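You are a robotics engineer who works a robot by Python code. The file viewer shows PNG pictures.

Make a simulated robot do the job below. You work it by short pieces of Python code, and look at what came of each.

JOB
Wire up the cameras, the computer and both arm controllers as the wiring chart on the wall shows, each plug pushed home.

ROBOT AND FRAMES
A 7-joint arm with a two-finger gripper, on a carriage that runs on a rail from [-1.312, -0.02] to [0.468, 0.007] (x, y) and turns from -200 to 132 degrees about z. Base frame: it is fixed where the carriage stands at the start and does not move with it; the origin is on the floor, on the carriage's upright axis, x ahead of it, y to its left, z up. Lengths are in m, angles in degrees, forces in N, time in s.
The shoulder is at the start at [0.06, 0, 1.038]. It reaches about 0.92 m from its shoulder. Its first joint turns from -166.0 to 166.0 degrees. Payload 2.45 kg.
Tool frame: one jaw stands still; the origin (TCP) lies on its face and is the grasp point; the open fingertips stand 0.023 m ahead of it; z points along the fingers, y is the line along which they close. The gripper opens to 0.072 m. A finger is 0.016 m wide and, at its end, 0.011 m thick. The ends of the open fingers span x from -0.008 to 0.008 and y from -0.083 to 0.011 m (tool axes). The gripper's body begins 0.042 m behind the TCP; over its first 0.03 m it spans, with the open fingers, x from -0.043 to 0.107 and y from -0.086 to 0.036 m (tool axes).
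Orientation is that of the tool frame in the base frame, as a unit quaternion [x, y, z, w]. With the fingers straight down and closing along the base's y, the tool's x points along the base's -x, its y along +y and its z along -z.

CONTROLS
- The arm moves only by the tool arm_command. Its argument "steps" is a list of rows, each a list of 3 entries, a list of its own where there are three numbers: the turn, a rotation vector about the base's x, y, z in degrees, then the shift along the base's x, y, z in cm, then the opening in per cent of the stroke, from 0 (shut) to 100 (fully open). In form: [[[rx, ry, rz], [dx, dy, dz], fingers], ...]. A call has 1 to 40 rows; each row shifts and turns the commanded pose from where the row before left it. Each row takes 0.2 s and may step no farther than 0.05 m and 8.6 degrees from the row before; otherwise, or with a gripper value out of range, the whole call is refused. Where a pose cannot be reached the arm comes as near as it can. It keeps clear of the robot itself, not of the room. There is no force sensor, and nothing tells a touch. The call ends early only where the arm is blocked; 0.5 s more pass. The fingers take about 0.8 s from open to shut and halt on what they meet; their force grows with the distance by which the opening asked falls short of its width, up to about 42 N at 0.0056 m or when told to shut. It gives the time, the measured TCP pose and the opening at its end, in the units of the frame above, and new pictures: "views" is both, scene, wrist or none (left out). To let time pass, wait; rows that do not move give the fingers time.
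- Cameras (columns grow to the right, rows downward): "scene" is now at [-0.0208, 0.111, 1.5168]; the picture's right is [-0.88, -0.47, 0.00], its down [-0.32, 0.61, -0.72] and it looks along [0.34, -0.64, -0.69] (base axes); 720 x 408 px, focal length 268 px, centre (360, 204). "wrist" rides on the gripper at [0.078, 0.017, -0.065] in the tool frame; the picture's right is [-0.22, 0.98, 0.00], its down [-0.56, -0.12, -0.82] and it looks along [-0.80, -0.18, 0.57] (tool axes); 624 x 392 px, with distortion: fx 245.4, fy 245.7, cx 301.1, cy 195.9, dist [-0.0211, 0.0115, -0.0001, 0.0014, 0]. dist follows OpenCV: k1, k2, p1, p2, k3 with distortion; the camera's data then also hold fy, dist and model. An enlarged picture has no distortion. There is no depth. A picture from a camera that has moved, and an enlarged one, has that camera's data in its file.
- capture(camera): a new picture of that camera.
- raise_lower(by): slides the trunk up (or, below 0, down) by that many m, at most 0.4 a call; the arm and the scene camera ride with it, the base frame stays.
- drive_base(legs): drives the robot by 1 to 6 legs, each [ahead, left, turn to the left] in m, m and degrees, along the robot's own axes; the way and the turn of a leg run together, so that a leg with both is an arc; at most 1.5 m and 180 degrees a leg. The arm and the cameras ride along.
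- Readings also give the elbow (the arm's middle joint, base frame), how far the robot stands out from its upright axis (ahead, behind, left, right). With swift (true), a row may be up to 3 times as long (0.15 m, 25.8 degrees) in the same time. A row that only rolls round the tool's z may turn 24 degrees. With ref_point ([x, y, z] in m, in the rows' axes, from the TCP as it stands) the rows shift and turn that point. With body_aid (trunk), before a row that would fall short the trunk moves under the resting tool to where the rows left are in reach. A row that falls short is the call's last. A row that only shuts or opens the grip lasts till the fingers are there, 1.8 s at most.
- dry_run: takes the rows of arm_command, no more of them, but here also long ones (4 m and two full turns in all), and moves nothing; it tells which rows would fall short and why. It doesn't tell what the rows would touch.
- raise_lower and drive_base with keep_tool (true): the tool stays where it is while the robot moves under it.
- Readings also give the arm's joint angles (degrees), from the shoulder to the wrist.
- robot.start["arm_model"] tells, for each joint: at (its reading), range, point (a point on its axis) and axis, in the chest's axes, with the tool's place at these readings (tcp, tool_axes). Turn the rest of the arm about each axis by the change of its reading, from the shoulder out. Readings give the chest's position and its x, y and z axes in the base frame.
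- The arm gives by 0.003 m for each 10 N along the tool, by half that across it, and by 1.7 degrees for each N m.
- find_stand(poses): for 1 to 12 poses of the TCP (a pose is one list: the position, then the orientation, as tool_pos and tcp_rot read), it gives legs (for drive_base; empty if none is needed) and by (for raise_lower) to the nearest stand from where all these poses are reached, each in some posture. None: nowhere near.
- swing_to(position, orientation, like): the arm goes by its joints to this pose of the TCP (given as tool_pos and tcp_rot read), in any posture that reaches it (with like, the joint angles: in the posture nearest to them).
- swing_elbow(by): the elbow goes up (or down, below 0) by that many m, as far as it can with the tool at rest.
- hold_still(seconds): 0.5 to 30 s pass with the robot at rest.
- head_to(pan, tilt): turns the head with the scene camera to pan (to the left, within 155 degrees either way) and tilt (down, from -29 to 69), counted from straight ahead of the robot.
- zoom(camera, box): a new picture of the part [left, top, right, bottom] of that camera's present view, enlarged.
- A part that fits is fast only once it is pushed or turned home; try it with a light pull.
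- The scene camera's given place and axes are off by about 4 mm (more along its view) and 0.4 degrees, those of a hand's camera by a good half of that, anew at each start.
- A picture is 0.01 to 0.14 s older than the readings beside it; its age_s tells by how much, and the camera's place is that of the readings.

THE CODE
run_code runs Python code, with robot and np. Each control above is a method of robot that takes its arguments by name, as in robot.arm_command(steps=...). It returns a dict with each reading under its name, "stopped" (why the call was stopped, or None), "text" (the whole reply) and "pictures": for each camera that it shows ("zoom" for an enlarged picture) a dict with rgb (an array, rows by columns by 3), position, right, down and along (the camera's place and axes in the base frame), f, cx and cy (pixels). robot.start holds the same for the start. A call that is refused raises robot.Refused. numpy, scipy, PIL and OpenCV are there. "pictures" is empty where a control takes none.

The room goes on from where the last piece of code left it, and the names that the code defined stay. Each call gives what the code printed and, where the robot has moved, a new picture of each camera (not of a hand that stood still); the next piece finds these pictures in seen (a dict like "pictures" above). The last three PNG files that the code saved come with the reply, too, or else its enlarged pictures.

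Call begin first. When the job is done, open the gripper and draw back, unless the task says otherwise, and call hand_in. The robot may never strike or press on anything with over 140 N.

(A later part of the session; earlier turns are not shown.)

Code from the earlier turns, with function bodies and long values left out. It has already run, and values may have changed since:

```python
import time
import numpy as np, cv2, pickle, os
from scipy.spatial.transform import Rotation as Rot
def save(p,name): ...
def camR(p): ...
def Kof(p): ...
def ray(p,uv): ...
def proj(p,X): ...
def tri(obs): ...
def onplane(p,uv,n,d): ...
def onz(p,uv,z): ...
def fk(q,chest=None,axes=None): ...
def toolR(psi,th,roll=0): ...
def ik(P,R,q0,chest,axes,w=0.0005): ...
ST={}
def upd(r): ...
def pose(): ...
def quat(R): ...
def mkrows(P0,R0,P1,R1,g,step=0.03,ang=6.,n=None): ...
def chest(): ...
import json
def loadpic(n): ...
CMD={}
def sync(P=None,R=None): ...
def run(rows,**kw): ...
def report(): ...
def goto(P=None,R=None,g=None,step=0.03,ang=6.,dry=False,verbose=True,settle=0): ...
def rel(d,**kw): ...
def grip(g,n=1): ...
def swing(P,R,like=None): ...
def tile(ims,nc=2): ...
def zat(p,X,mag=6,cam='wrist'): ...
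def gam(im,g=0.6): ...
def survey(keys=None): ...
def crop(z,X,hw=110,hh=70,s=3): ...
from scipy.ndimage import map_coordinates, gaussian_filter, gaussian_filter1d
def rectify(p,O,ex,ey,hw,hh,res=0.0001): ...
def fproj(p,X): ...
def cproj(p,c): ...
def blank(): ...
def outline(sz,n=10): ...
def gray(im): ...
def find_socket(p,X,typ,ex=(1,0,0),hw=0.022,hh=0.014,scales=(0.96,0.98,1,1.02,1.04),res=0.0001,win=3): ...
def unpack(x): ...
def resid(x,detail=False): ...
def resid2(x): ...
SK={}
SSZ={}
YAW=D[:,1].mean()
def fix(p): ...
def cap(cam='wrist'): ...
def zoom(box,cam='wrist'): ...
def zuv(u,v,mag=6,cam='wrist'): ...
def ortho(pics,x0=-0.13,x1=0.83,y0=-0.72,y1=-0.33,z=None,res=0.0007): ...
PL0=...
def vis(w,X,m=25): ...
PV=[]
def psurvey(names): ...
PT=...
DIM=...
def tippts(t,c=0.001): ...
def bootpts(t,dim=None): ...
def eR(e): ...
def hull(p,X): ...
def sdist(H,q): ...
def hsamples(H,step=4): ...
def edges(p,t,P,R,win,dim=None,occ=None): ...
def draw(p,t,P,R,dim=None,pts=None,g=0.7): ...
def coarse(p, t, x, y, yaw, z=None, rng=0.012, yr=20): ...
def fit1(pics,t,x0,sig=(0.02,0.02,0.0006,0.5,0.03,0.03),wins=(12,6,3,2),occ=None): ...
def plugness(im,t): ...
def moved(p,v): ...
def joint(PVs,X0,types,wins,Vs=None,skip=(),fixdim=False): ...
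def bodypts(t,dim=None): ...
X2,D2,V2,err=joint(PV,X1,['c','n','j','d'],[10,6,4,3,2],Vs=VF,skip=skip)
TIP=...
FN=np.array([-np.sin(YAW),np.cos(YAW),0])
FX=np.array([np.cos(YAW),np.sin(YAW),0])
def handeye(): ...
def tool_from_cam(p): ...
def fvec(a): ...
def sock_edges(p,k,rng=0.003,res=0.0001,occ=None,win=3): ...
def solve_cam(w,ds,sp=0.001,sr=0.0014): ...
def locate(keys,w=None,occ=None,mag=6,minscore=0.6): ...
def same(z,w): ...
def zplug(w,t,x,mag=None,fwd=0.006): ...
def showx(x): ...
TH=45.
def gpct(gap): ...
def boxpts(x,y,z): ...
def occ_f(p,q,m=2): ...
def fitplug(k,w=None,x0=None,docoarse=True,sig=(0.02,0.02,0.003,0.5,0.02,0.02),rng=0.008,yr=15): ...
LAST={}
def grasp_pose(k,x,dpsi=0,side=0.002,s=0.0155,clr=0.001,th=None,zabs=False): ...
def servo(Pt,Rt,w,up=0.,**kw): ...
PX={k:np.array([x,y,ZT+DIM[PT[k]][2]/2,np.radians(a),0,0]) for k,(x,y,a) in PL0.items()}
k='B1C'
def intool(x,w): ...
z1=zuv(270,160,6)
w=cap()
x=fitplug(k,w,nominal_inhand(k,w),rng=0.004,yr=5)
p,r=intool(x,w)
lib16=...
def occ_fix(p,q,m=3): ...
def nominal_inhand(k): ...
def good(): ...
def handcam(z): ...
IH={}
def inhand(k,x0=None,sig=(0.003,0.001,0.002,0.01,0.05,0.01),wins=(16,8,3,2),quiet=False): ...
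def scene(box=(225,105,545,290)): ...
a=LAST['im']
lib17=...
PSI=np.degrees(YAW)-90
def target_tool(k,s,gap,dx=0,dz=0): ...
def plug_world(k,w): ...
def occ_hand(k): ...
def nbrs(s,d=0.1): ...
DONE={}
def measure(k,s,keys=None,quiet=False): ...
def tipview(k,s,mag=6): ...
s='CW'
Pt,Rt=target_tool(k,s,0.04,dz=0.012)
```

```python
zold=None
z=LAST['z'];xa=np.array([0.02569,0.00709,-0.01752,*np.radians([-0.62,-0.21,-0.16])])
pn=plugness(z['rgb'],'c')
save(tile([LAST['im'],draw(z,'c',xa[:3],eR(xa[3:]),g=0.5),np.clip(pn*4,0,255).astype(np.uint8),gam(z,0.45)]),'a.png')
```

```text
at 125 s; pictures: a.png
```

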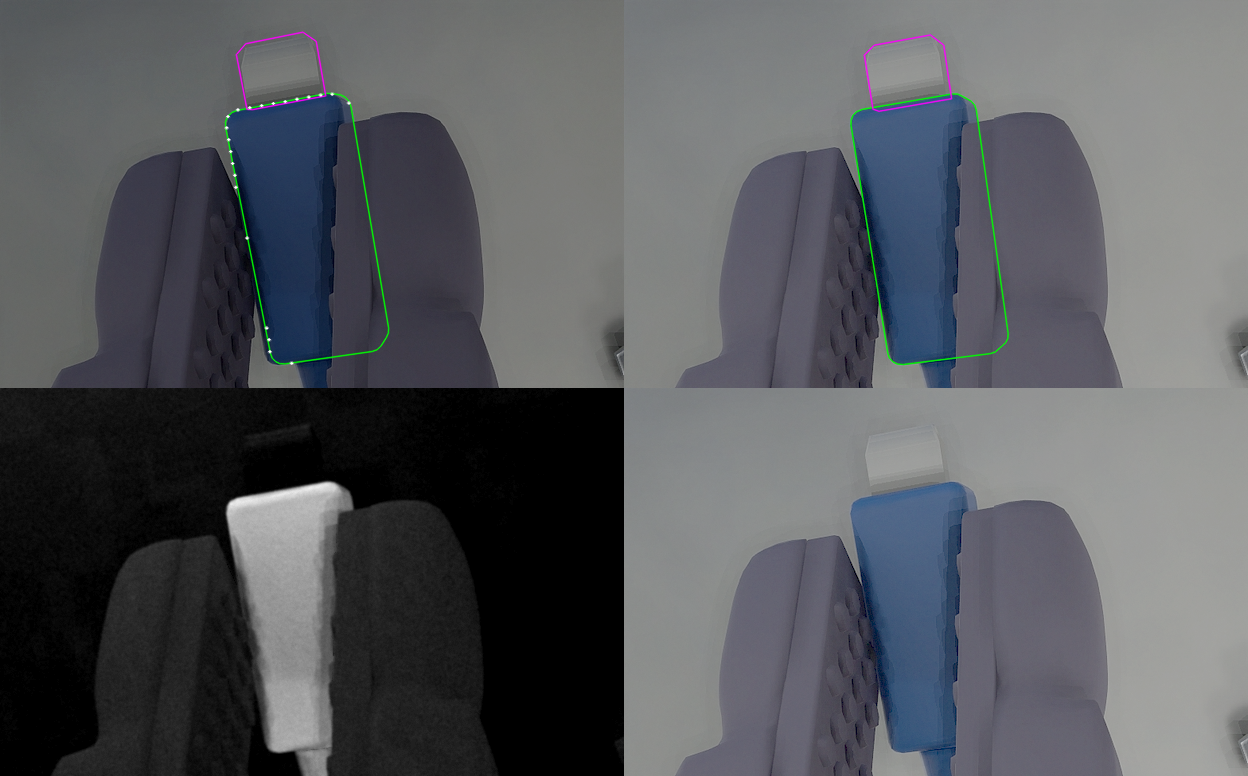

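```python
lib18=r'''
def edges(p,t,P,R,win,dim=None,occ=None):
    if '_pn' not in p or p['_pn'][0]!=t or len(p['_pn'])<3:
        f=p['rgb'].astype(np.float32);pn=plugness(p['rgb'],t)
        if t!='d': pn=100*pn/(f.max(2)+15)
        p['_pn']=(t,gaussian_filter(pn,1.0),gaussian_filter(f,(0.7,0.7,0)))
    g=p['_pn'][1];Hh,Ww=g.shape
    H=hull(p,bodypts(t,dim)@R.T+P);q,n=hsamples(H,3)
    ok=sdist(hull(p,bootpts(t,dim)@R.T+P),q)>1
    if (p['position']-P)@R[:,0]>0 or t=='d': ok&=sdist(hull(p,tippts(t)@R.T+P),q)>3
    ok&=(q[:,0]>3)&(q[:,0]<Ww-4)&(q[:,1]>3)&(q[:,1]<Hh-4)
    if occ is not None: ok&=~occ(p,q)
    q=q[ok];n=n[ok];s=np.arange(-win-0.5,win+0.51,0.5)
    L=q[:,None]+s[None,:,None]*n[:,None];co=[L[...,1],L[...,0]]
    if win>2.6:
        d=-np.gradient(map_coordinates(g,co,order=1,mode='nearest'),axis=1)*2;thr=1.5 if t=='d' else 2.5
    else:
        d=np.sqrt(sum((np.gradient(map_coordinates(p['_pn'][2][...,c],co,order=1,mode='nearest'),axis=1)*2)**2 for c in range(3)));thr=3.5
    k=d.argmax(1);i=np.arange(len(q));good=(k>0)&(k<len(s)-1)&(d[i,k]>thr);k=np.clip(k,1,len(s)-2)
    off=s[k]+0.25*(d[i,k-1]-d[i,k+1])/(d[i,k-1]-2*d[i,k]+d[i,k+1]-1e-9)
    return (q+np.clip(off,-win,win)[:,None]*n)[good]
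'''
open('lib18.py','w').write(lib18); exec(lib18)
import glob
fs=sorted(glob.glob('pics/*_zoom.json'),key=lambda f:int(os.path.basename(f).split('_')[0]))
hz=[f for f in fs if abs(json.load(open(f))['cx']-z['cx'])<0.2 and abs(json.load(open(f))['cy']-z['cy'])<0.2];print(hz)
ims=[]
for f in hz:
    zz=handcam(loadpic(os.path.basename(f)[:-5]))
    x,e,E=fit1([zz],'c',nominal_inhand(k),sig=(0.003,0.001,0.002,0.02,0.05,0.01),wins=(16,8,4,2.5,2),occ=occ_fix)
    print((x[:3]*1000).round(2),np.degrees(x[3:]).round(2),e,len(E[0]));ims.append(draw(zz,'c',x[:3],eR(x[3:]),pts=E[0][::2])[:,150:450])
save(tile(ims,3),'a.png')
# the same finder on the table views
for i,kk in [(2,'B1C'),(1,'B1C'),(0,'Y1L'),(4,'Y1L'),(1,'R1L'),(4,'KL'),(6,'KL')]:
    zz=moved(PV[i]['z'][kk],V2[i]);x,e,E=fit1([zz],PT[kk],X2[kk],sig=(0.02,0.02,0.02,0.5,0.01,0.01),wins=(6,3,2));print(kk,((x[:3]-X2[kk][:3])*1000).round(2),e)
```

```text
['pics/373_zoom.json', 'pics/376_zoom.json', 'pics/381_zoom.json']
[ 25.64   6.94 -16.94] [-0.93 -0.49 -0.01] 0.23853904782895086 130
[ 25.68   7.06 -17.35] [-0.71 -0.26 -0.29] 0.2816419226477649 125
[ 25.68   7.15 -17.4 ] [-0.24 -0.12 -0.32] 0.21523820498296686 121
B1C [ 0.24 -0.27 -0.92] 0.11004416947304207
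B1C [ 0.22 -0.48 -0.7 ] 0.11980063195895241
Y1L [-0.03 -0.12 -0.58] 0.09211811213837962
Y1L [ 0.43  0.64 -2.27] 0.16671653138771347
R1L [ 0.04 -0.46 -1.22] 1.646554995609364
KL [ 0.08 -0.82  1.17] 0.08894667403193068
KL [-0.19 -0.09 -0.43] 0.1456732675053587
at 125 s; pictures: a.png
```

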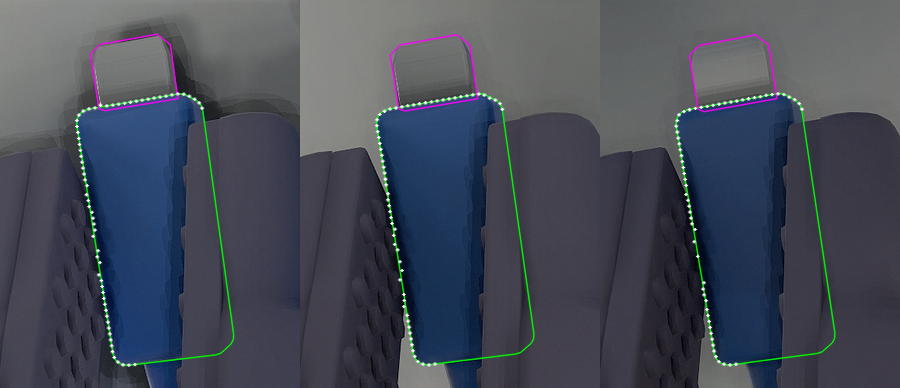

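```python
IH[k]=np.array([0.02568,0.00705,-0.01745,*np.radians([-0.6,-0.25,-0.3])])
lib19=r'''
def nbrs(s,d=0.085):
    return sorted([j for j in SK if abs(SK[j][0]-SK[s][0])<d and j not in DONE],key=lambda j:abs(SK[j][0]-SK[s][0]))[:3]
def step_to(k,s,gap,dx=0,dz=0,rot=False,gain=1.0,**kw):
    # from the last measurement
    Pt,Rt=target_tool(k,s,gap,dx,dz);P,R=tool_from_cam(LAST['w'])
    if rot: return servo(Pt,Rt,LAST['w'],**kw)
    o=LAST['o'];d=FX*(dx-o[0])*gain+FN*(gap-o[1])+np.array([0,0,dz-o[2]])*gain
    kw.setdefault('settle',1);kw.setdefault('verbose',False);rel(d,**kw)
'''
open('lib19.py','w').write(lib19); exec(lib19)
measure(k,s,['CW','CR'])
step_to(k,s,0.02,rot=True);measure(k,s)
step_to(k,s,0.010,rot=True);measure(k,s)
step_to(k,s,0.004);measure(k,s)
step_to(k,s,0.003);measure(k,s)
save(tile([tipview(k,s),tile([d['vis'] for d in LAST['ds']],2)]),'a.png')
```

```text
tip x,gap,z mm [-3.15 39.24  8.25] ang [-0.11 -0.03 -0.19] | [('CW', 2.0, 48), ('CR', 2.0, 48)] (array([-2.4,  1. , -1. ]), 0.005, array([0.19, 0.21, 0.21]))
tip x,gap,z mm [ 2.01 20.35 -0.27] ang [-0.01 -0.11 -0.18] | [('CW', 2.0, 48), ('CR', 1.9, 48), ('U1', 1.7, 48)] (array([-0.9,  0.7, -1. ]), 0.008, array([0.15, 0.17, 0.09]))
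tip x,gap,z mm [0.25 9.78 0.42] ang [ 0.47 -0.1   0.25] | [('CW', 1.4, 48), ('CR', 1.3, 48), ('U1', 0.9, 38)] (array([-0.6,  1.3, -1.6]), 0.022, array([0.2 , 0.17, 0.12]))
tip x,gap,z mm [-0.01  3.69  0.62] ang [ 0.45 -0.16  0.31] | [('CW', 2.0, 47), ('CR', 2.0, 47), ('U1', 1.7, 45)] (array([-0.4,  0.4, -0.7]), 0.018, array([0.16, 0.2 , 0.11]))
tip x,gap,z mm [-0.18  3.47 -0.57] ang [ 0.45 -0.07  0.34] | [('CW', 1.8, 47), ('CR', 1.5, 47), ('U1', 1.9, 48)] (array([-1.5, -1. , -1.3]), 0.02, array([0.16, 0.19, 0.1 ]))
at 128 s; pictures: scene, wrist, a.png
```

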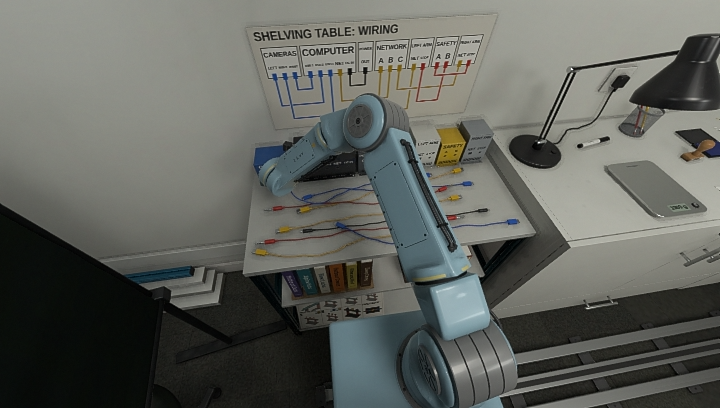

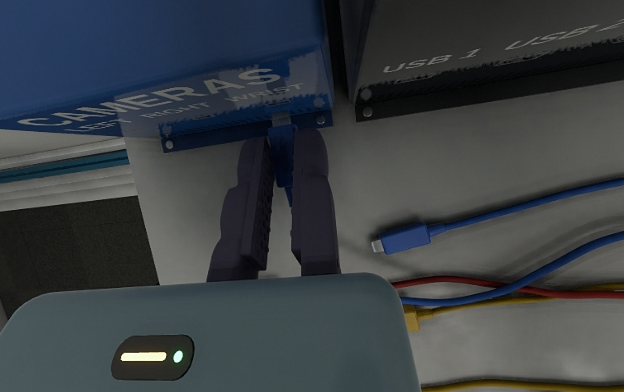

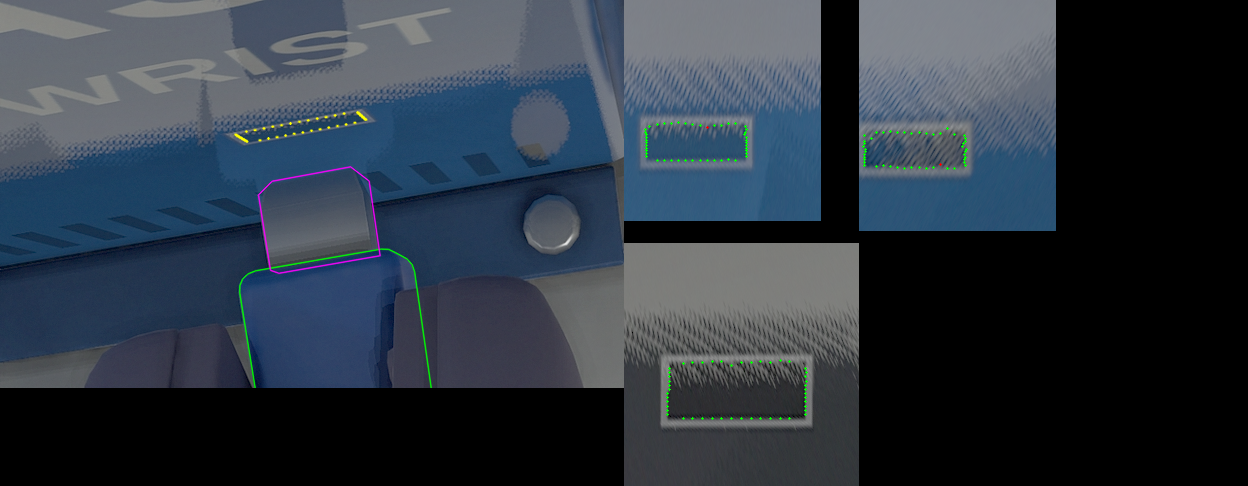

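```python
lib20=r'''
def sock_edges(p,k,rng=36,occ=None,win=2.5):
    sz=SSZ[k];X=SK[k];ez=np.array([0,0,1.])
    P,N=outline(sz,14);G=X+P[:,:1]*FX+P[:,1:]*ez;T=-N[:,1:]*FX+N[:,:1]*ez
    q=fproj(p,G);t=fproj(p,G+T*1e-4)-q;n=np.c_[t[:,1],-t[:,0]];n/=np.linalg.norm(n,axis=1)[:,None]
    n*=np.sign((n*(fproj(p,G+(N[:,:1]*FX+N[:,1:]*ez)*1e-4)-q)).sum(1))[:,None]
    Hh,Ww=p['rgb'].shape[:2]
    use=(q[:,0]>4)&(q[:,0]<Ww-5)&(q[:,1]>4)&(q[:,1]<Hh-5)
    if occ is not None: use&=~occ(p,q)
    q,n,N=q[use],n[use],N[use]
    if len(q)<14: return None
    g=gaussian_filter(40*np.log(gray(p['rgb'])+8),0.7);gy,gx=np.gradient(g);m=rng+2
    gx=np.pad(gx,m);gy=np.pad(gy,m);sc=np.zeros((2*rng+1,2*rng+1),np.float32)
    for (a,b),(nx,ny) in zip(np.round(q).astype(int)+m,n):
        sl=np.s_[b-rng:b+rng+1,a-rng:a+rng+1];e=gx[sl]*nx+gy[sl]*ny;sc+=np.sign(e)*np.sqrt(np.minimum(np.abs(e),4))
    j,i=np.unravel_index(sc.argmax(),sc.shape);score=sc[j,i]/len(q);off=np.array([i-rng,j-rng])
    s=np.arange(-win-0.25,win+0.26,0.25);L=(q+off)[:,None]+s[None,:,None]*n[:,None]
    d=gaussian_filter1d(np.gradient(map_coordinates(g,[L[...,1],L[...,0]],order=1,mode='nearest'),axis=1)*4,1.5,axis=1)
    a=d.argmax(1);ii=np.arange(len(q));ok=(a>0)&(a<len(s)-1)&(d[ii,a]>0.7);a=np.clip(a,1,len(s)-2)
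    o=s[a]+0.125*(d[ii,a-1]-d[ii,a+1])/(d[ii,a-1]-2*d[ii,a]+d[ii,a+1]-1e-9);pts=q+off+np.clip(o,-win,win)[:,None]*n
    rays=np.c_[(pts[:,0]-p['cx'])/p['f'],(pts[:,1]-p['cy'])/p['f'],np.ones(len(q))]
    vis=gam(p,0.5).copy()
    for q_,o_ in zip(pts,ok): cv2.circle(vis,(int(round(q_[0])),int(round(q_[1]))),1,(0,255,0) if o_ else (255,0,0),-1)
    c=np.round(pts.mean(0)).astype(int);vis=np.pad(vis,((70,70),(150,150),(0,0)))[max(c[1],0):max(c[1],0)+140,max(c[0],0):max(c[0],0)+300]
    return dict(k=k,rays=rays[ok],N=N[ok],score=float(score),vis=vis,off=off)
'''
open('lib20.py','w').write(lib20); exec(lib20)
measure(k,s)
step_to(k,s,0.001,gain=0.7);measure(k,s)
a=tipview(k,s)
for i in range(3):
    rel(-FN*0.0015,settle=1,verbose=False);measure(k,s)
save(tile([a,tipview(k,s),tile([d['vis'] for d in LAST['ds']],2)]),'a.png');report()
```

```text
tip x,gap,z mm [-0.18  3.46 -0.63] ang [ 0.45 -0.05  0.31] | [('CW', 1.9, 52), ('CR', 1.8, 51), ('U1', 2.0, 55)] (array([-1.5, -1.1, -1.3]), 0.022, array([0.16, 0.23, 0.11]))
tip x,gap,z mm [-0.9   0.37 -0.2 ] ang [ 0.67 -0.09  1.33] | [('CW', 1.7, 20), ('CR', 2.0, 55), ('U1', 2.0, 56)] (array([-4.5, -0.1, -1.8]), 0.056, array([1.08, 0.21, 0.31]))
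tip x,gap,z mm [-0.45 -0.04  0.09] ang [ 0.47 -0.03  0.28] | [('CW', 1.7, 18), ('CR', 1.9, 55), ('U1', 2.0, 56)] (array([-2.6, -0. , -1.6]), 0.021, array([0.17, 0.19, 0.12]))
tip x,gap,z mm [-0.51 -1.    0.  ] ang [0.47 0.09 0.14] | [('CW', 2.0, 14), ('CR', 2.0, 55), ('U1', 2.0, 56)] (array([-1.1,  0.4, -0.2]), 0.023, array([0.21, 0.23, 0.13]))
tip x,gap,z mm [-0.65 -1.82 -0.14] ang [0.59 0.32 0.95] | [('CW', 1.8, 18), ('CR', 2.0, 55), ('U1', 2.0, 55)] (array([-3.8, -0.3, -0.6]), 0.044, array([0.65, 0.18, 0.2 ]))
at [ 0.6458 -0.6553  0.8644] err [ 0.4 -0.3 -2.1] [ 0.19 -0.01  0.38] q [-8.6, 62.4, 40.4, 91.7, 80.3, -55.8, 129.4] gap 0.0117
at 130 s; pictures: scene, wrist, a.png
```

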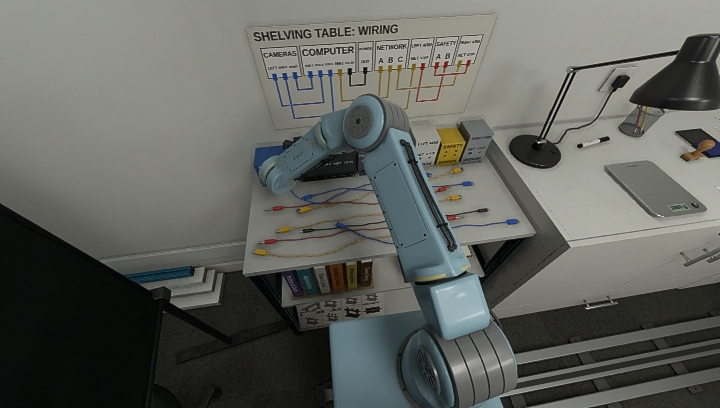

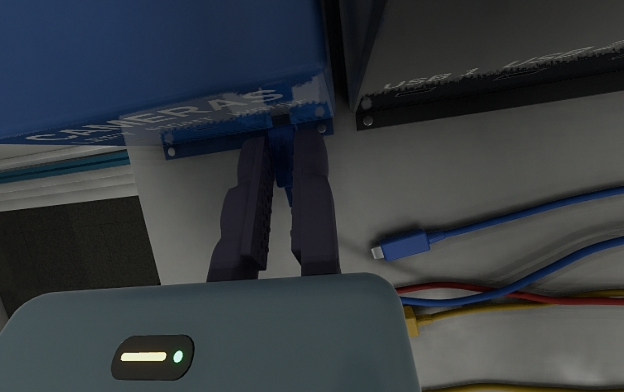

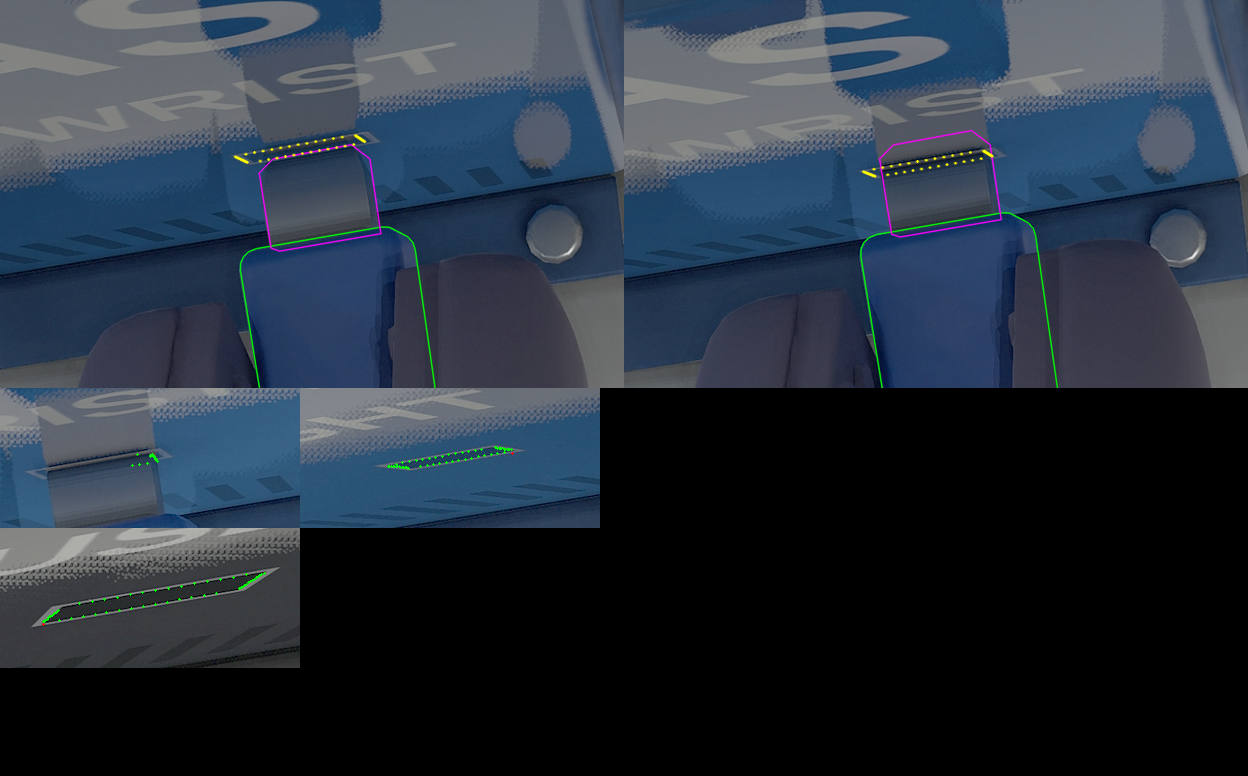

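```python
x0h=IH[k].copy()
for i in range(7):
    rel(-FN*0.0015+[0,0,-0.00015],settle=1,verbose=False);o=measure(k,s,['CR','U1'])
    if o[1]<-TIP['c'][0]+0.0002: break
    if i>1 and abs(o[1]-op)<0.0001 and o[1]<-0.005: break
    op=o[1]
inhand(k,x0h);IH[k]=x0h
save(tile([tipview(k,s),LAST['im']]),'a.png');report()
```

```text
tip x,gap,z mm [-0.28 -1.84  0.06] ang [0.55 0.49 0.36] | [('CR', 1.9, 55), ('U1', 2.0, 56)] (array([-1.5, -0.3, -1.7]), 0.024, array([0.2 , 0.21, 0.14]))
tip x,gap,z mm [-0.12 -2.96  0.14] ang [0.59 0.65 0.25] | [('CR', 1.9, 54), ('U1', 2.0, 56)] (array([-2.2,  0.1, -0.7]), 0.022, array([0.2 , 0.2 , 0.15]))
tip x,gap,z mm [-0.11 -3.46  0.09] ang [0.59 0.7  0.39] | [('CR', 2.0, 55), ('U1', 1.9, 55)] (array([-1. , -0.6, -1.3]), 0.024, array([0.2 , 0.19, 0.16]))
tip x,gap,z mm [-0.02 -6.02  0.05] ang [0.29 0.71 0.33] | [('CR', 1.8, 56), ('U1', 2.0, 56)] (array([-1.6,  0.3, -1.4]), 0.025, array([0.2 , 0.23, 0.18]))
tip x,gap,z mm [-0.01 -6.97  0.01] ang [0.25 0.68 0.32] | [('CR', 1.8, 55), ('U1', 2.0, 56)] (array([-2.1,  0.1, -1.9]), 0.028, array([0.2 , 0.24, 0.2 ]))
in hand [ 25.64   7.15 -17.26] [-0.46 -1.58 -0.42] (0.32, 120)
at [ 0.6464 -0.6602  0.8636] err [ 0.9  2.3 -2.2] [ 0.45 -0.17  0.18] q [-8.7, 62.8, 40.3, 90.3, 81.3, -55.1, 127.8] gap 0.0117
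at 133 s; pictures: scene, wrist, a.png
```

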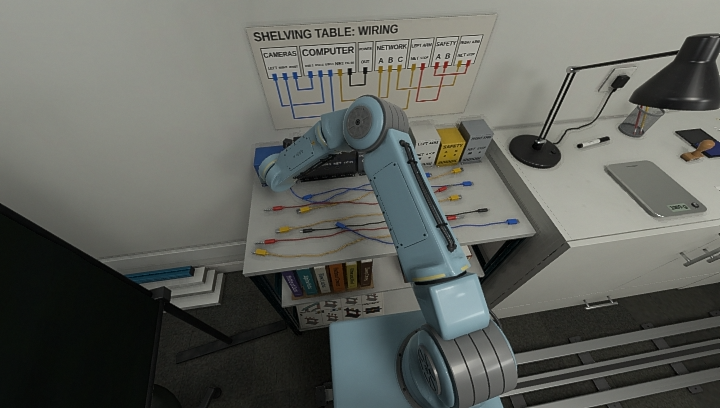

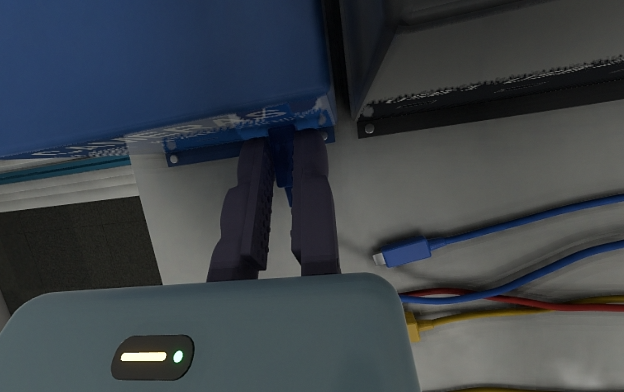

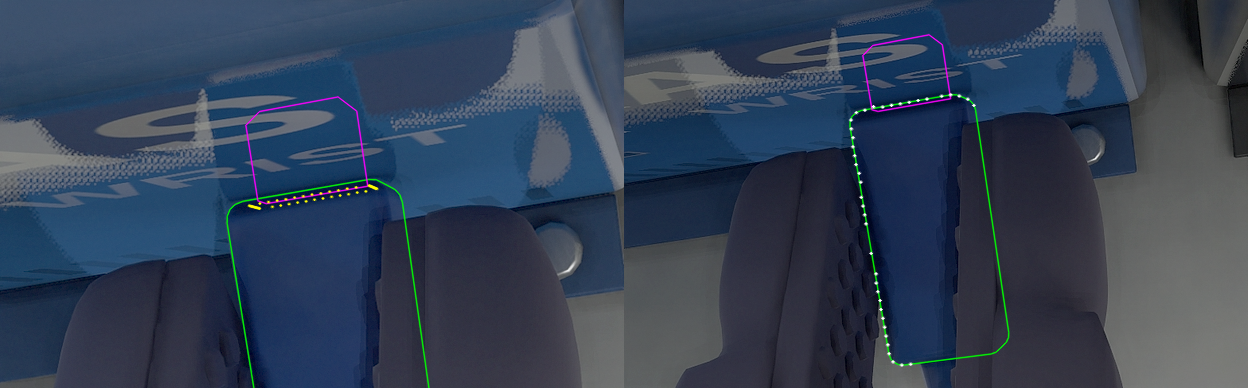

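```python
def lag():
    return (tool_from_cam(LAST['w'])[0]-CMD['P'])
for d in (1.0,-2,-2,-1,-1,-0.7,-0.7):
    rel(-FN*d/1000,settle=1,verbose=False);o=measure(k,s,['CR','U1'],quiet=True);print(d,(o*1000).round(2),'lag',(lag()*1000).round(1))
save(tipview(k,s),'a.png')
```

```text
1.0 [-0.02 -6.99  0.04] lag [-1.2  4.3 -2.4]
-2 [-0.01 -7.01  0.01] lag [-1.1  2.4 -2.5]
-2 [-0.01 -7.    0.04] lag [-1.1  0.4 -2.6]
-1 [-0.02 -7.    0.05] lag [-1.1 -0.6 -2.6]
-1 [-0.02 -7.    0.03] lag [-1.1 -1.6 -2.6]
-0.7 [-0.03 -6.99  0.09] lag [-1.1 -2.2 -2.7]
-0.7 [-0.06 -6.99  0.1 ] lag [-1.1 -2.9 -2.7]
at 136 s; pictures: scene, wrist, a.png
```

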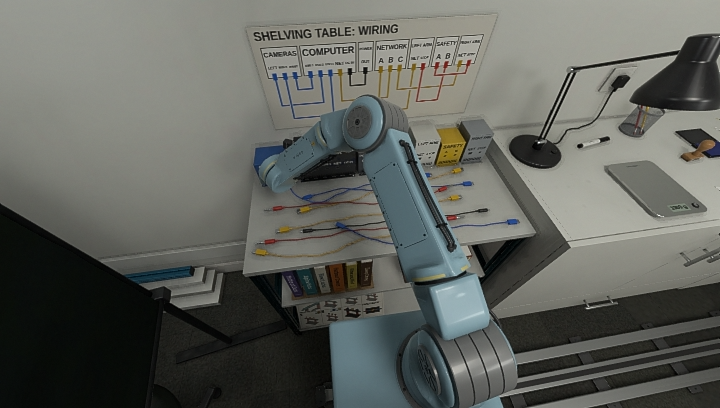

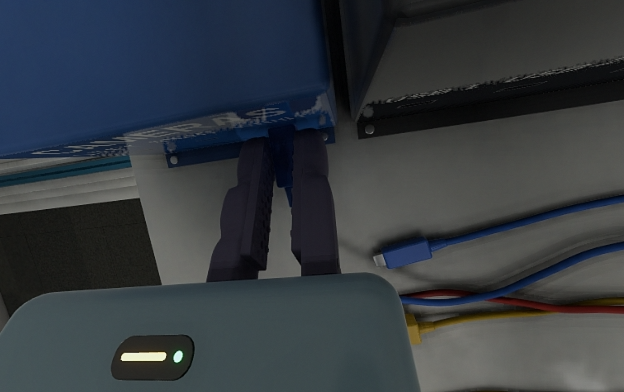

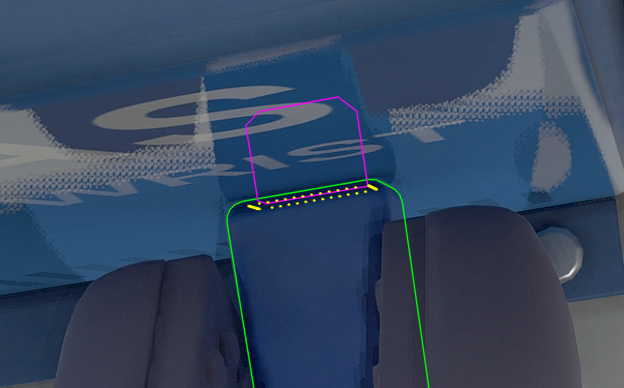

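```python
lib21=r'''
def release(k,s):
    t=PT[k];grip(gpct(DIM[t][1]+0.005),2)
    rel(-FX*0.002,verbose=False)
    rel(FN*0.008+[0,0,0.016],step=0.009,verbose=False)
    rel(FN*0.03+[0,0,0.03],step=0.025,settle=1,verbose=False)
    DONE[s]=k;PX[k]=np.r_[SK[s]-FN*0.0003,np.radians(PSI),0,0]
def checkplug(s,w=None):
    k=DONE[s];t=PT[k];w,v,ds,e=locate(nbrs(s,0.125),w=w,occ=occ_f)
    x=fitplug(k,w,np.r_[SK[s],np.radians(PSI),0,0],docoarse=False,sig=(0.003,0.003,0.0003,0.03,0.03,0.01));d=x[:3]-SK[s]
    print(s,k,'shoulder x,gap,z',(np.array([d@FX,d@FN,d[2]])*1000).round(2),(np.degrees(x[3:])-[PSI,0,0]).round(1),LAST['e'],len(ds))
'''
open('lib21.py','w').write(lib21); exec(lib21)
rel(-FN*0.0017,settle=1,verbose=False)
release(k,s);checkplug(s);a=LAST['im']
goto([0.58,-0.52,0.98],g=100,settle=2)
save(a,'a.png');save(scene(),'b.png')
```

```text
CW B1C shoulder x,gap,z [ 0.08 -0.29  0.1 ] [ 0.6 -0.3 -0.7] (0.28, 191) 3
at [ 0.5819 -0.5229  0.9779] err [ 1.9 -2.9 -2.1] [0.08 0.25 0.36] q [-0.8, 37.7, 46.5, 122.5, 84.9, -57.0, 141.7] gap 0.0722
at 142 s; pictures: scene, wrist, a.png, b.png
```

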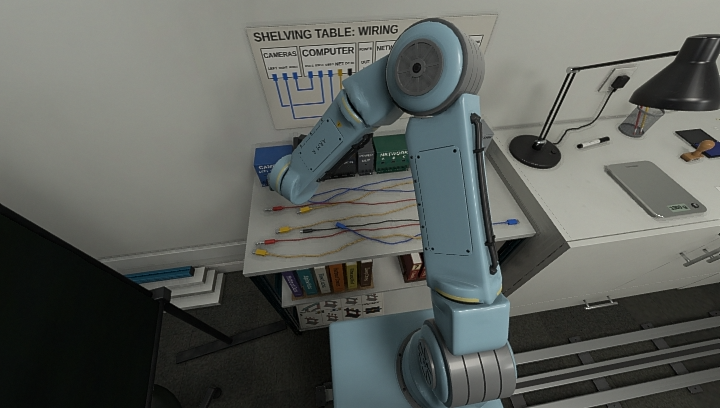

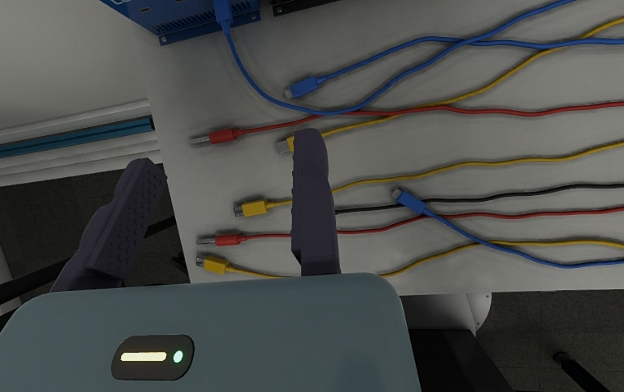

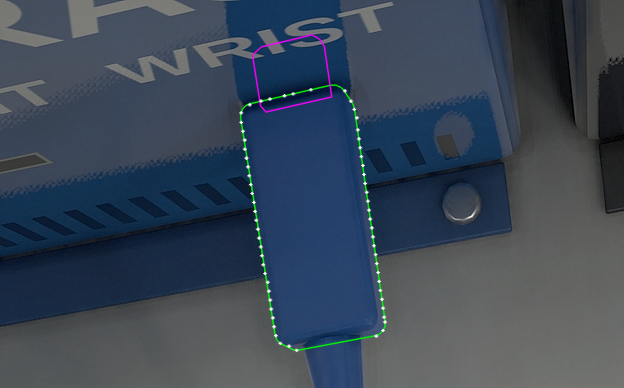

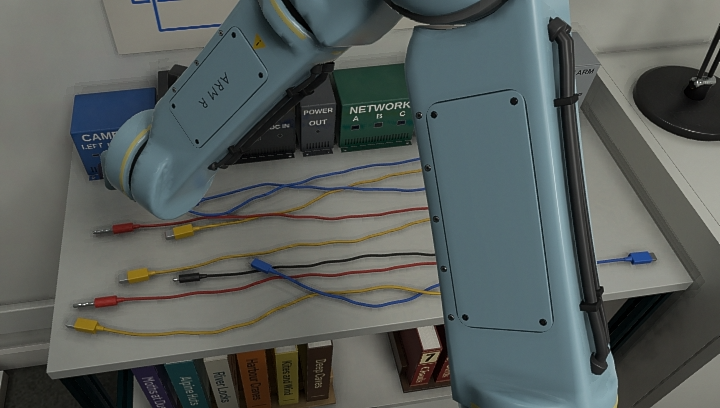

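```python
print(goto([0.2,-0.54,0.93],toolR(180,45),dry=True)['text'])
goto([0.3,-0.52,0.97],toolR(180,45));goto([0.17,-0.56,0.90],toolR(180,45),settle=1)
w=cap();save(gam(zoom([60,0,460,260]),0.8),'a.png')
```

```text
every row is in reach
at [ 0.2993 -0.5225  0.9687] err [-0.7 -2.5 -1.3] [ 0.06 -0.33 -0.15] q [1.1, 36.5, 17.1, 111.0, 141.8, -78.9, 168.5] gap 0.0722
at [ 0.1691 -0.5615  0.8962] err [-0.9 -1.5 -3.8] [ 0.11 -0.33 -0.04] q [13.0, 46.8, 12.9, 105.2, 124.8, -67.4, 162.7] gap 0.0722
at 147 s; pictures: scene, wrist, a.png
```

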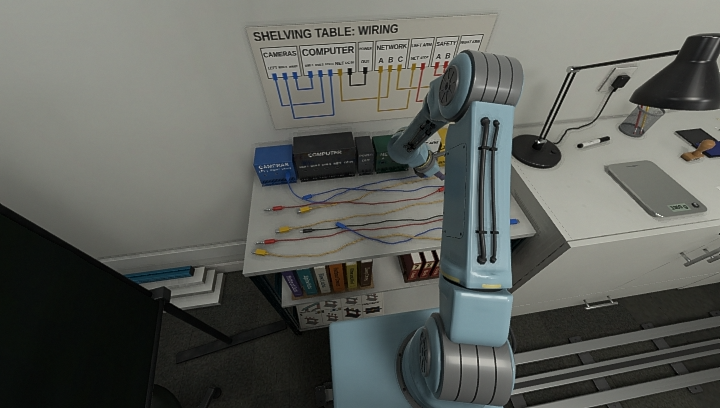

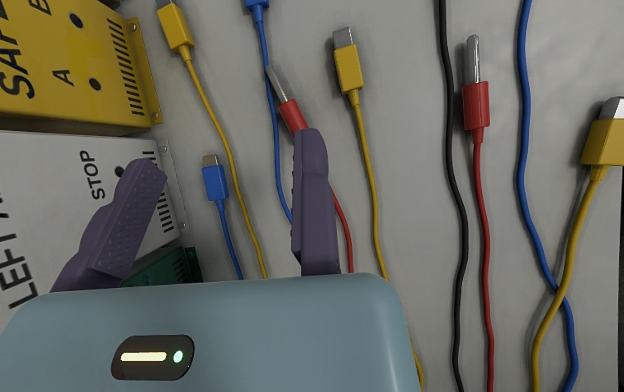

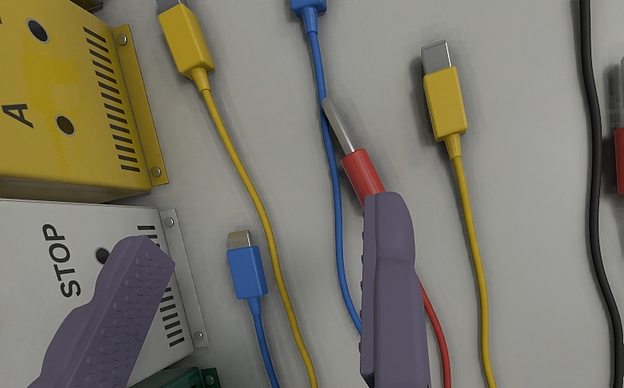

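```python
lib22=r'''
HB=np.r_[boxpts((-0.043,0.024),(-0.086,0.036),(-0.042,-0.1)),boxpts((0.07,0.107),(0,0.036),(-0.05,-0.095)),boxpts((-0.008,0.008),(-0.083,0.011),(0.023,))]
def preview(q1):
    q0=np.array(ST['joint angles']);A=[]
    for s_ in np.linspace(0,1,41):
        p,r_,pts=fk(q0+(q1-q0)*s_,*chest());A.append(np.r_[HB@r_.T+p,pts[3:6]])
    A=np.concatenate(A);return A.min(0),A.max(0)
def posture(side,x):
    # side 'R': ready for plugs that point to -x, 'L': to +x; high over the table
    x=float(np.clip(x,0.15,0.55));P=np.array([x,-0.46,1.06])
    q=np.array(ST['joint angles'])
    if CMD['P'][2]<1.0: goto([CMD['P'][0],max(CMD['P'][1],-0.56),1.0],verbose=False,step=0.04)
    R=toolR(180,35) if side=='R' else toolR(0,35)
    like=[5,30,0,110,-75,55,-55] if side=='R' else [-10,35,15,110,50,35,50]
    okb=(q[4]<0 and q[6]<20) if side=='R' else (q[4]>0 and q[6]>-20)
    if okb:
        goto(P,R,step=0.04,ang=8);return
    goto([x,-0.43,1.10],verbose=False,step=0.04)
    q1,e=ik(P,R,like,*chest());lo,hi=preview(q1);print('swing',q1.round(0),lo,hi)
    assert lo[1]>-0.68 and lo[2]>0.95 and lo[0]>-0.08 and hi[0]<0.8 and e<0.01
    swing(P,R,q1)
'''
open('lib22.py','w').write(lib22); exec(lib22)
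grip(30);posture('R',0.2);blank()
```

```text
swing [  7.  17.   4. 119. -64.  62. -77.] [ 0.141  -0.614   1.0106] [ 0.4263 -0.1753  1.4274]
at [ 0.1995 -0.4601  1.0607] err [-0.5 -0.1  0.7] [-0.03  0.02 -0.11] q [5.2, 16.8, 1.6, 119.2, -63.6, 61.1, -77.7] gap 0.0222
at 158 s; pictures: scene, wrist, a.png
```

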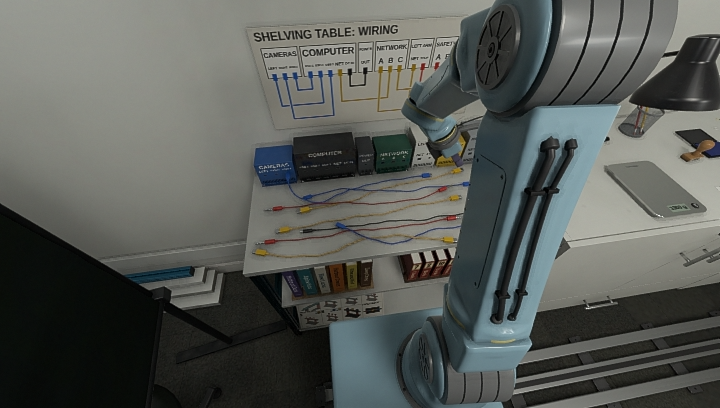

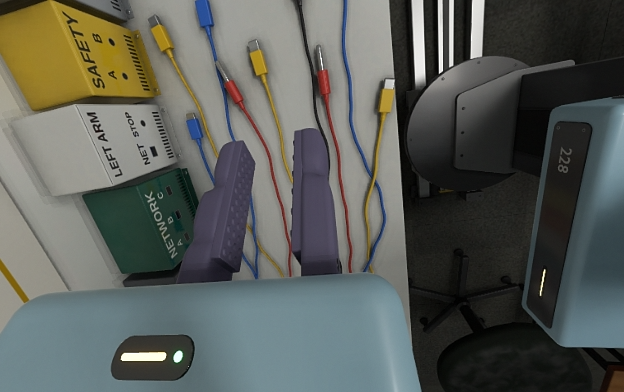

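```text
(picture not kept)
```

```python
PVL=PV;PV=[]
RN_=['B1A','B2A','B3A','Y1R','Y2R','Y3R','R1R','R2R','KR']
for x,y,z,psi in [(0.20,-0.55,0.89,180),(0.13,-0.56,0.88,195),(0.05,-0.555,0.87,185),(0.03,-0.46,0.87,180),(0.0,-0.40,0.88,180),(0.10,-0.44,0.88,180),(0.19,-0.41,0.88,180)]:
    goto([x,y,z],toolR(psi,45),g=70,settle=1,verbose=False);psurvey(RN_)
t0=time.time();ims=[];XR={}
for i,rec in enumerate(PV):
    for k,z in rec['z'].items():
        t=PT[k];x0=coarse(z,t,*PL0[k],rng=0.012,yr=12);x,e,E=fit1([z],t,x0,sig=(0.02,0.02,0.001,0.5,0.02,0.02),wins=(20,10,5,3),occ=occ_f if False else None)
        print(i,k,showx(x),round(e,2),len(E[0]));XR.setdefault(k,[]).append(x)
        ims.append(cv2.resize(draw(z,t,x[:3],eR(x[3:])),None,fx=0.4,fy=0.4,interpolation=cv2.INTER_AREA))
save(tile(ims,5),'a.png')
```

```text
['R1R', 'R2R']
['Y1R', 'Y2R', 'R2R']
['B2A', 'KR']
['B3A']
['B3A', 'KR']
['Y3R', 'KR']
['Y3R', 'R2R']
0 R1R [ 0.1193 -0.577   0.8086] [198.   -0.   -7.2] 0.15 196
0 R2R [ 0.1306 -0.4527  0.81  ] [181.   -0.6  11. ] 0.23 226
1 Y1R [ 0.0383 -0.6541  0.8083] [190.4   0.   -0.2] 0.34 267
1 Y2R [ 0.0923 -0.531   0.8067] [185.2   0.7  -3.6] 0.36 198
1 R2R [ 0.1318 -0.4493  0.8046] [178.7   3.5   4.6] 0.18 182
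2 B2A [ 0.023  -0.5864  0.8037] [177.2  -0.9  13.5] 0.23 189
2 KR [ 0.0217 -0.4829  0.8333] [182.5  -5.6  12.5] 0.26 168
3 B3A [-0.0562 -0.4117  0.804 ] [178.5  -1.4  -6.7] 0.2 227
4 B3A [-0.0575 -0.4129  0.802 ] [178.6  -0.1   6.6] 0.28 189
4 KR [ 0.0203 -0.4691  0.8037] [180.1   0.1 -10.1] 0.08 149
5 Y3R [ 0.1677 -0.3741  0.8065] [166.    0.2   3.9] 0.18 157
5 KR [ 0.0209 -0.4667  0.8112] [181.    3.2  16.7] 0.23 163
6 Y3R [ 0.1666 -0.3731  0.807 ] [166.2   0.2  -2.1] 0.11 195
6 R2R [ 0.1307 -0.4507  0.8107] [180.4  -1.3   1.6] 0.48 200
at 167 s; pictures: scene, wrist, a.png
```

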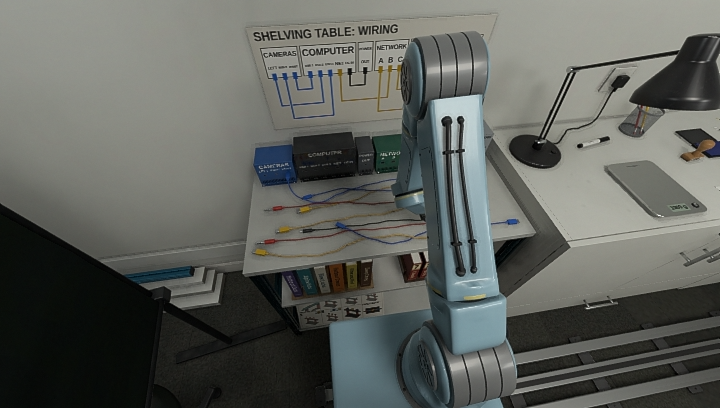

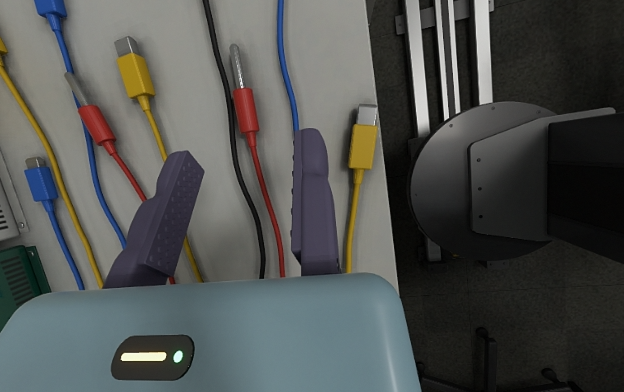

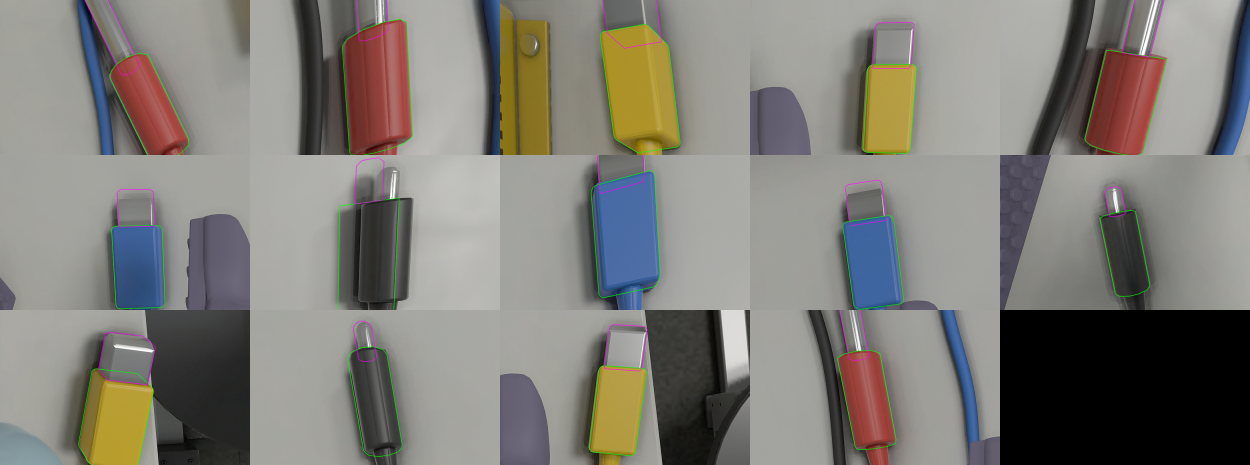

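```python
lib23=r'''
def fit1(pics,t,x0,sig=(0.02,0.02,0.0006,0.5,0.03,0.03),wins=(12,6,3,2),occ=None,xp=None):
    x=np.array(x0,float);xp=x.copy() if xp is None else np.array(xp,float);sig=np.array(sig,float)
    if t in 'jd': sig[5]=0.5
    B=bodypts(t);h=np.array([2e-6]*3+[1e-4]*3)
    for win in wins:
        E=[edges(p,t,x[:3],eR(x[3:]),win,occ=occ) for p in pics]
        if sum(len(e) for e in E)<8: return x,9.,E
        f=lambda x:np.concatenate([sdist(hull(p,B@eR(x[3:]).T+x[:3]),e) for p,e in zip(pics,E)])
        for it in range(4):
            r=f(x);J=np.stack([(f(x+np.eye(6)[c]*h[c])-r)/h[c] for c in range(6)],1)
            c=max(0.35,win*0.25*(1 if it<2 else 0.5));w=1/np.sqrt(1+(r/c)**2)/max(1.5,win*0.8)
            A=np.r_[J*w[:,None],np.diag(1/sig)];b=np.r_[r*w,(x-xp)/sig]
            x=x-np.linalg.lstsq(A,b,rcond=None)[0]
    return x,float(np.median(np.abs(f(x)))),E
'''
open('lib23.py','w').write(lib23); exec(lib23)
ims=[]
for W,H in [(16,8),(16,9),(16,8.5),(15.5,8),(16.5,8),(17,8),(16,10)]:
    DIM['a']=[0.02795,W/1000-0.00003,H/1000-0.00004,0.0015];out=[]
    for i,k in [(2,'B2A'),(3,'B3A'),(4,'B3A')]:
        z=PV[i]['z'][k];x0=coarse(z,'a',*PL0[k],rng=0.012,yr=12);x,e,E=fit1([z],'a',x0,sig=(0.02,0.02,0.003,0.5,0.003,0.003),wins=(20,10,5,3,2));out.append((round(x[2]-H/2000,4),round(e,2)))
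        if (W,H)==(16,8): ims.append(draw(z,'a',x[:3],eR(x[3:]),pts=E[0][::3])[:,120:500])
    print(W,H,out)
save(tile(ims,3),'a.png')
```

```text
16 8 [(np.float64(0.804), 0.14), (np.float64(0.8046), 0.13), (np.float64(0.8055), 0.12)]
16 9 [(np.float64(0.8009), 0.14), (np.float64(0.8024), 0.11), (np.float64(0.8032), 0.11)]
16 8.5 [(np.float64(0.8025), 0.14), (np.float64(0.8035), 0.12), (np.float64(0.8044), 0.12)]
15.5 8 [(np.float64(0.8085), 0.15), (np.float64(0.8048), 0.13), (np.float64(0.8104), 0.14)]
16.5 8 [(np.float64(0.7998), 0.14), (np.float64(0.7998), 0.1), (np.float64(0.8006), 0.14)]
17 8 [(np.float64(0.7953), 0.13), (np.float64(0.7951), 0.1), (np.float64(0.7958), 0.11)]
16 10 [(np.float64(0.7981), 0.13), (np.float64(0.8005), 0.14), (np.float64(0.8009), 0.12)]
at 167 s; pictures: a.png
```

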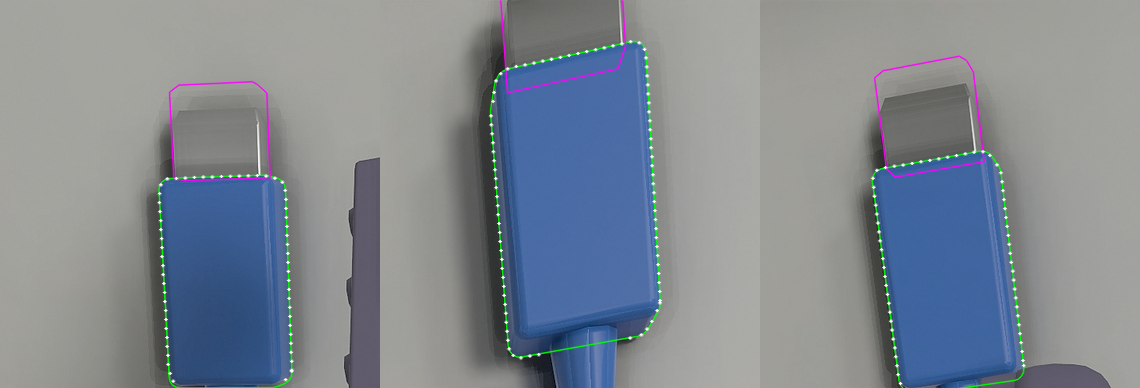

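```python
DIM['a']=[0.02795,0.016,0.009,0.0015]
PVA=[];k='B1A'
goto([0.17,-0.52,0.93],toolR(200,45),g=100,verbose=False)
for x,y,z,psi in [(0.14,-0.60,0.87,-90),(0.21,-0.605,0.86,-90),(0.07,-0.60,0.875,-90),(0.16,-0.59,0.89,-120)]:
    goto([x,y,z],toolR(psi,42),settle=1)
    w,v,ds,e=locate(['LN','LS','NC','SA'],occ=occ_f);print(len(ds),v,e)
    rec={'w':w,'z':{}}
    for kk in ('B1A','Y1R'):
        if vis(w,PX[kk][:3]+[0.012,0,0],40):
            xx=fitplug(kk,w,rng=0.012);print(kk,showx(xx),LAST['e']);rec['z'][kk]=zplug(w,PT[kk],xx)
    PVA.append(rec)
save(tile([draw(r['z']['B1A'],'a',PX['B1A'][:3],eR(PX['B1A'][3:])) for r in PVA if 'B1A' in r['z']]),'a.png')
```

```text
at [ 0.1396 -0.601   0.8702] err [-0.4 -1.   0.2] [ 0.01 -0.2   0.16] q [52.0, 52.9, 38.4, 113.7, -164.6, 20.4, -63.5] gap 0.0721
2 [-0.0014  0.0006 -0.0015  0.0003 -0.0002 -0.0008] (0.009586072898339732, array([0.0002, 0.0004, 0.0004, 0.0014, 0.0014, 0.0015]))
B1A [ 0.154  -0.6445  0.8054] [180.    0.1   0.1] (0.12, 199)
Y1R [ 0.036  -0.6516  0.8073] [189.9   0.    0.2] (0.1, 295)
at [ 0.21   -0.6055  0.8593] err [ 0.  -0.5 -0.7] [-0.1  -0.15  0.06] q [49.2, 56.9, 45.7, 117.6, -156.1, 33.7, -76.6] gap 0.0721
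0 None None
B1A [ 0.155  -0.6462  0.8056] [180.2   0.    0.4] (0.11, 285)
at [ 0.0721 -0.6013  0.8748] err [ 2.1 -1.3 -0.2] [-0.02 -0.23  0.09] q [61.1, 56.9, 43.5, 107.0, -145.0, 13.1, -87.9] gap 0.0721
2 [-0.0029  0.0003 -0.0008  0.0009  0.0003 -0.0003] (0.014348095716987428, array([0.0003, 0.0003, 0.0003, 0.0016, 0.0013, 0.001 ]))
B1A [ 0.1543 -0.6447  0.8045] [180.2  -0.2   0.3] (0.14, 183)
Y1R [ 0.0362 -0.652   0.8064] [189.9  -0.2   0.4] (0.12, 266)
at [ 0.1604 -0.5893  0.8918] err [0.4 0.7 1.8] [-0.06 -0.05  0.08] q [49.6, 53.4, 48.6, 118.6, -142.2, 54.6, -74.5] gap 0.0721
3 [-0.001   0.0017 -0.002   0.0015 -0.001  -0.0001] (0.011066609108991205, array([0.0002, 0.0003, 0.0002, 0.0019, 0.0011, 0.0007]))
B1A [ 0.1539 -0.6446  0.8047] [180.   -0.2   0.5] (0.11, 175)
at 175 s; pictures: scene, wrist, a.png
```

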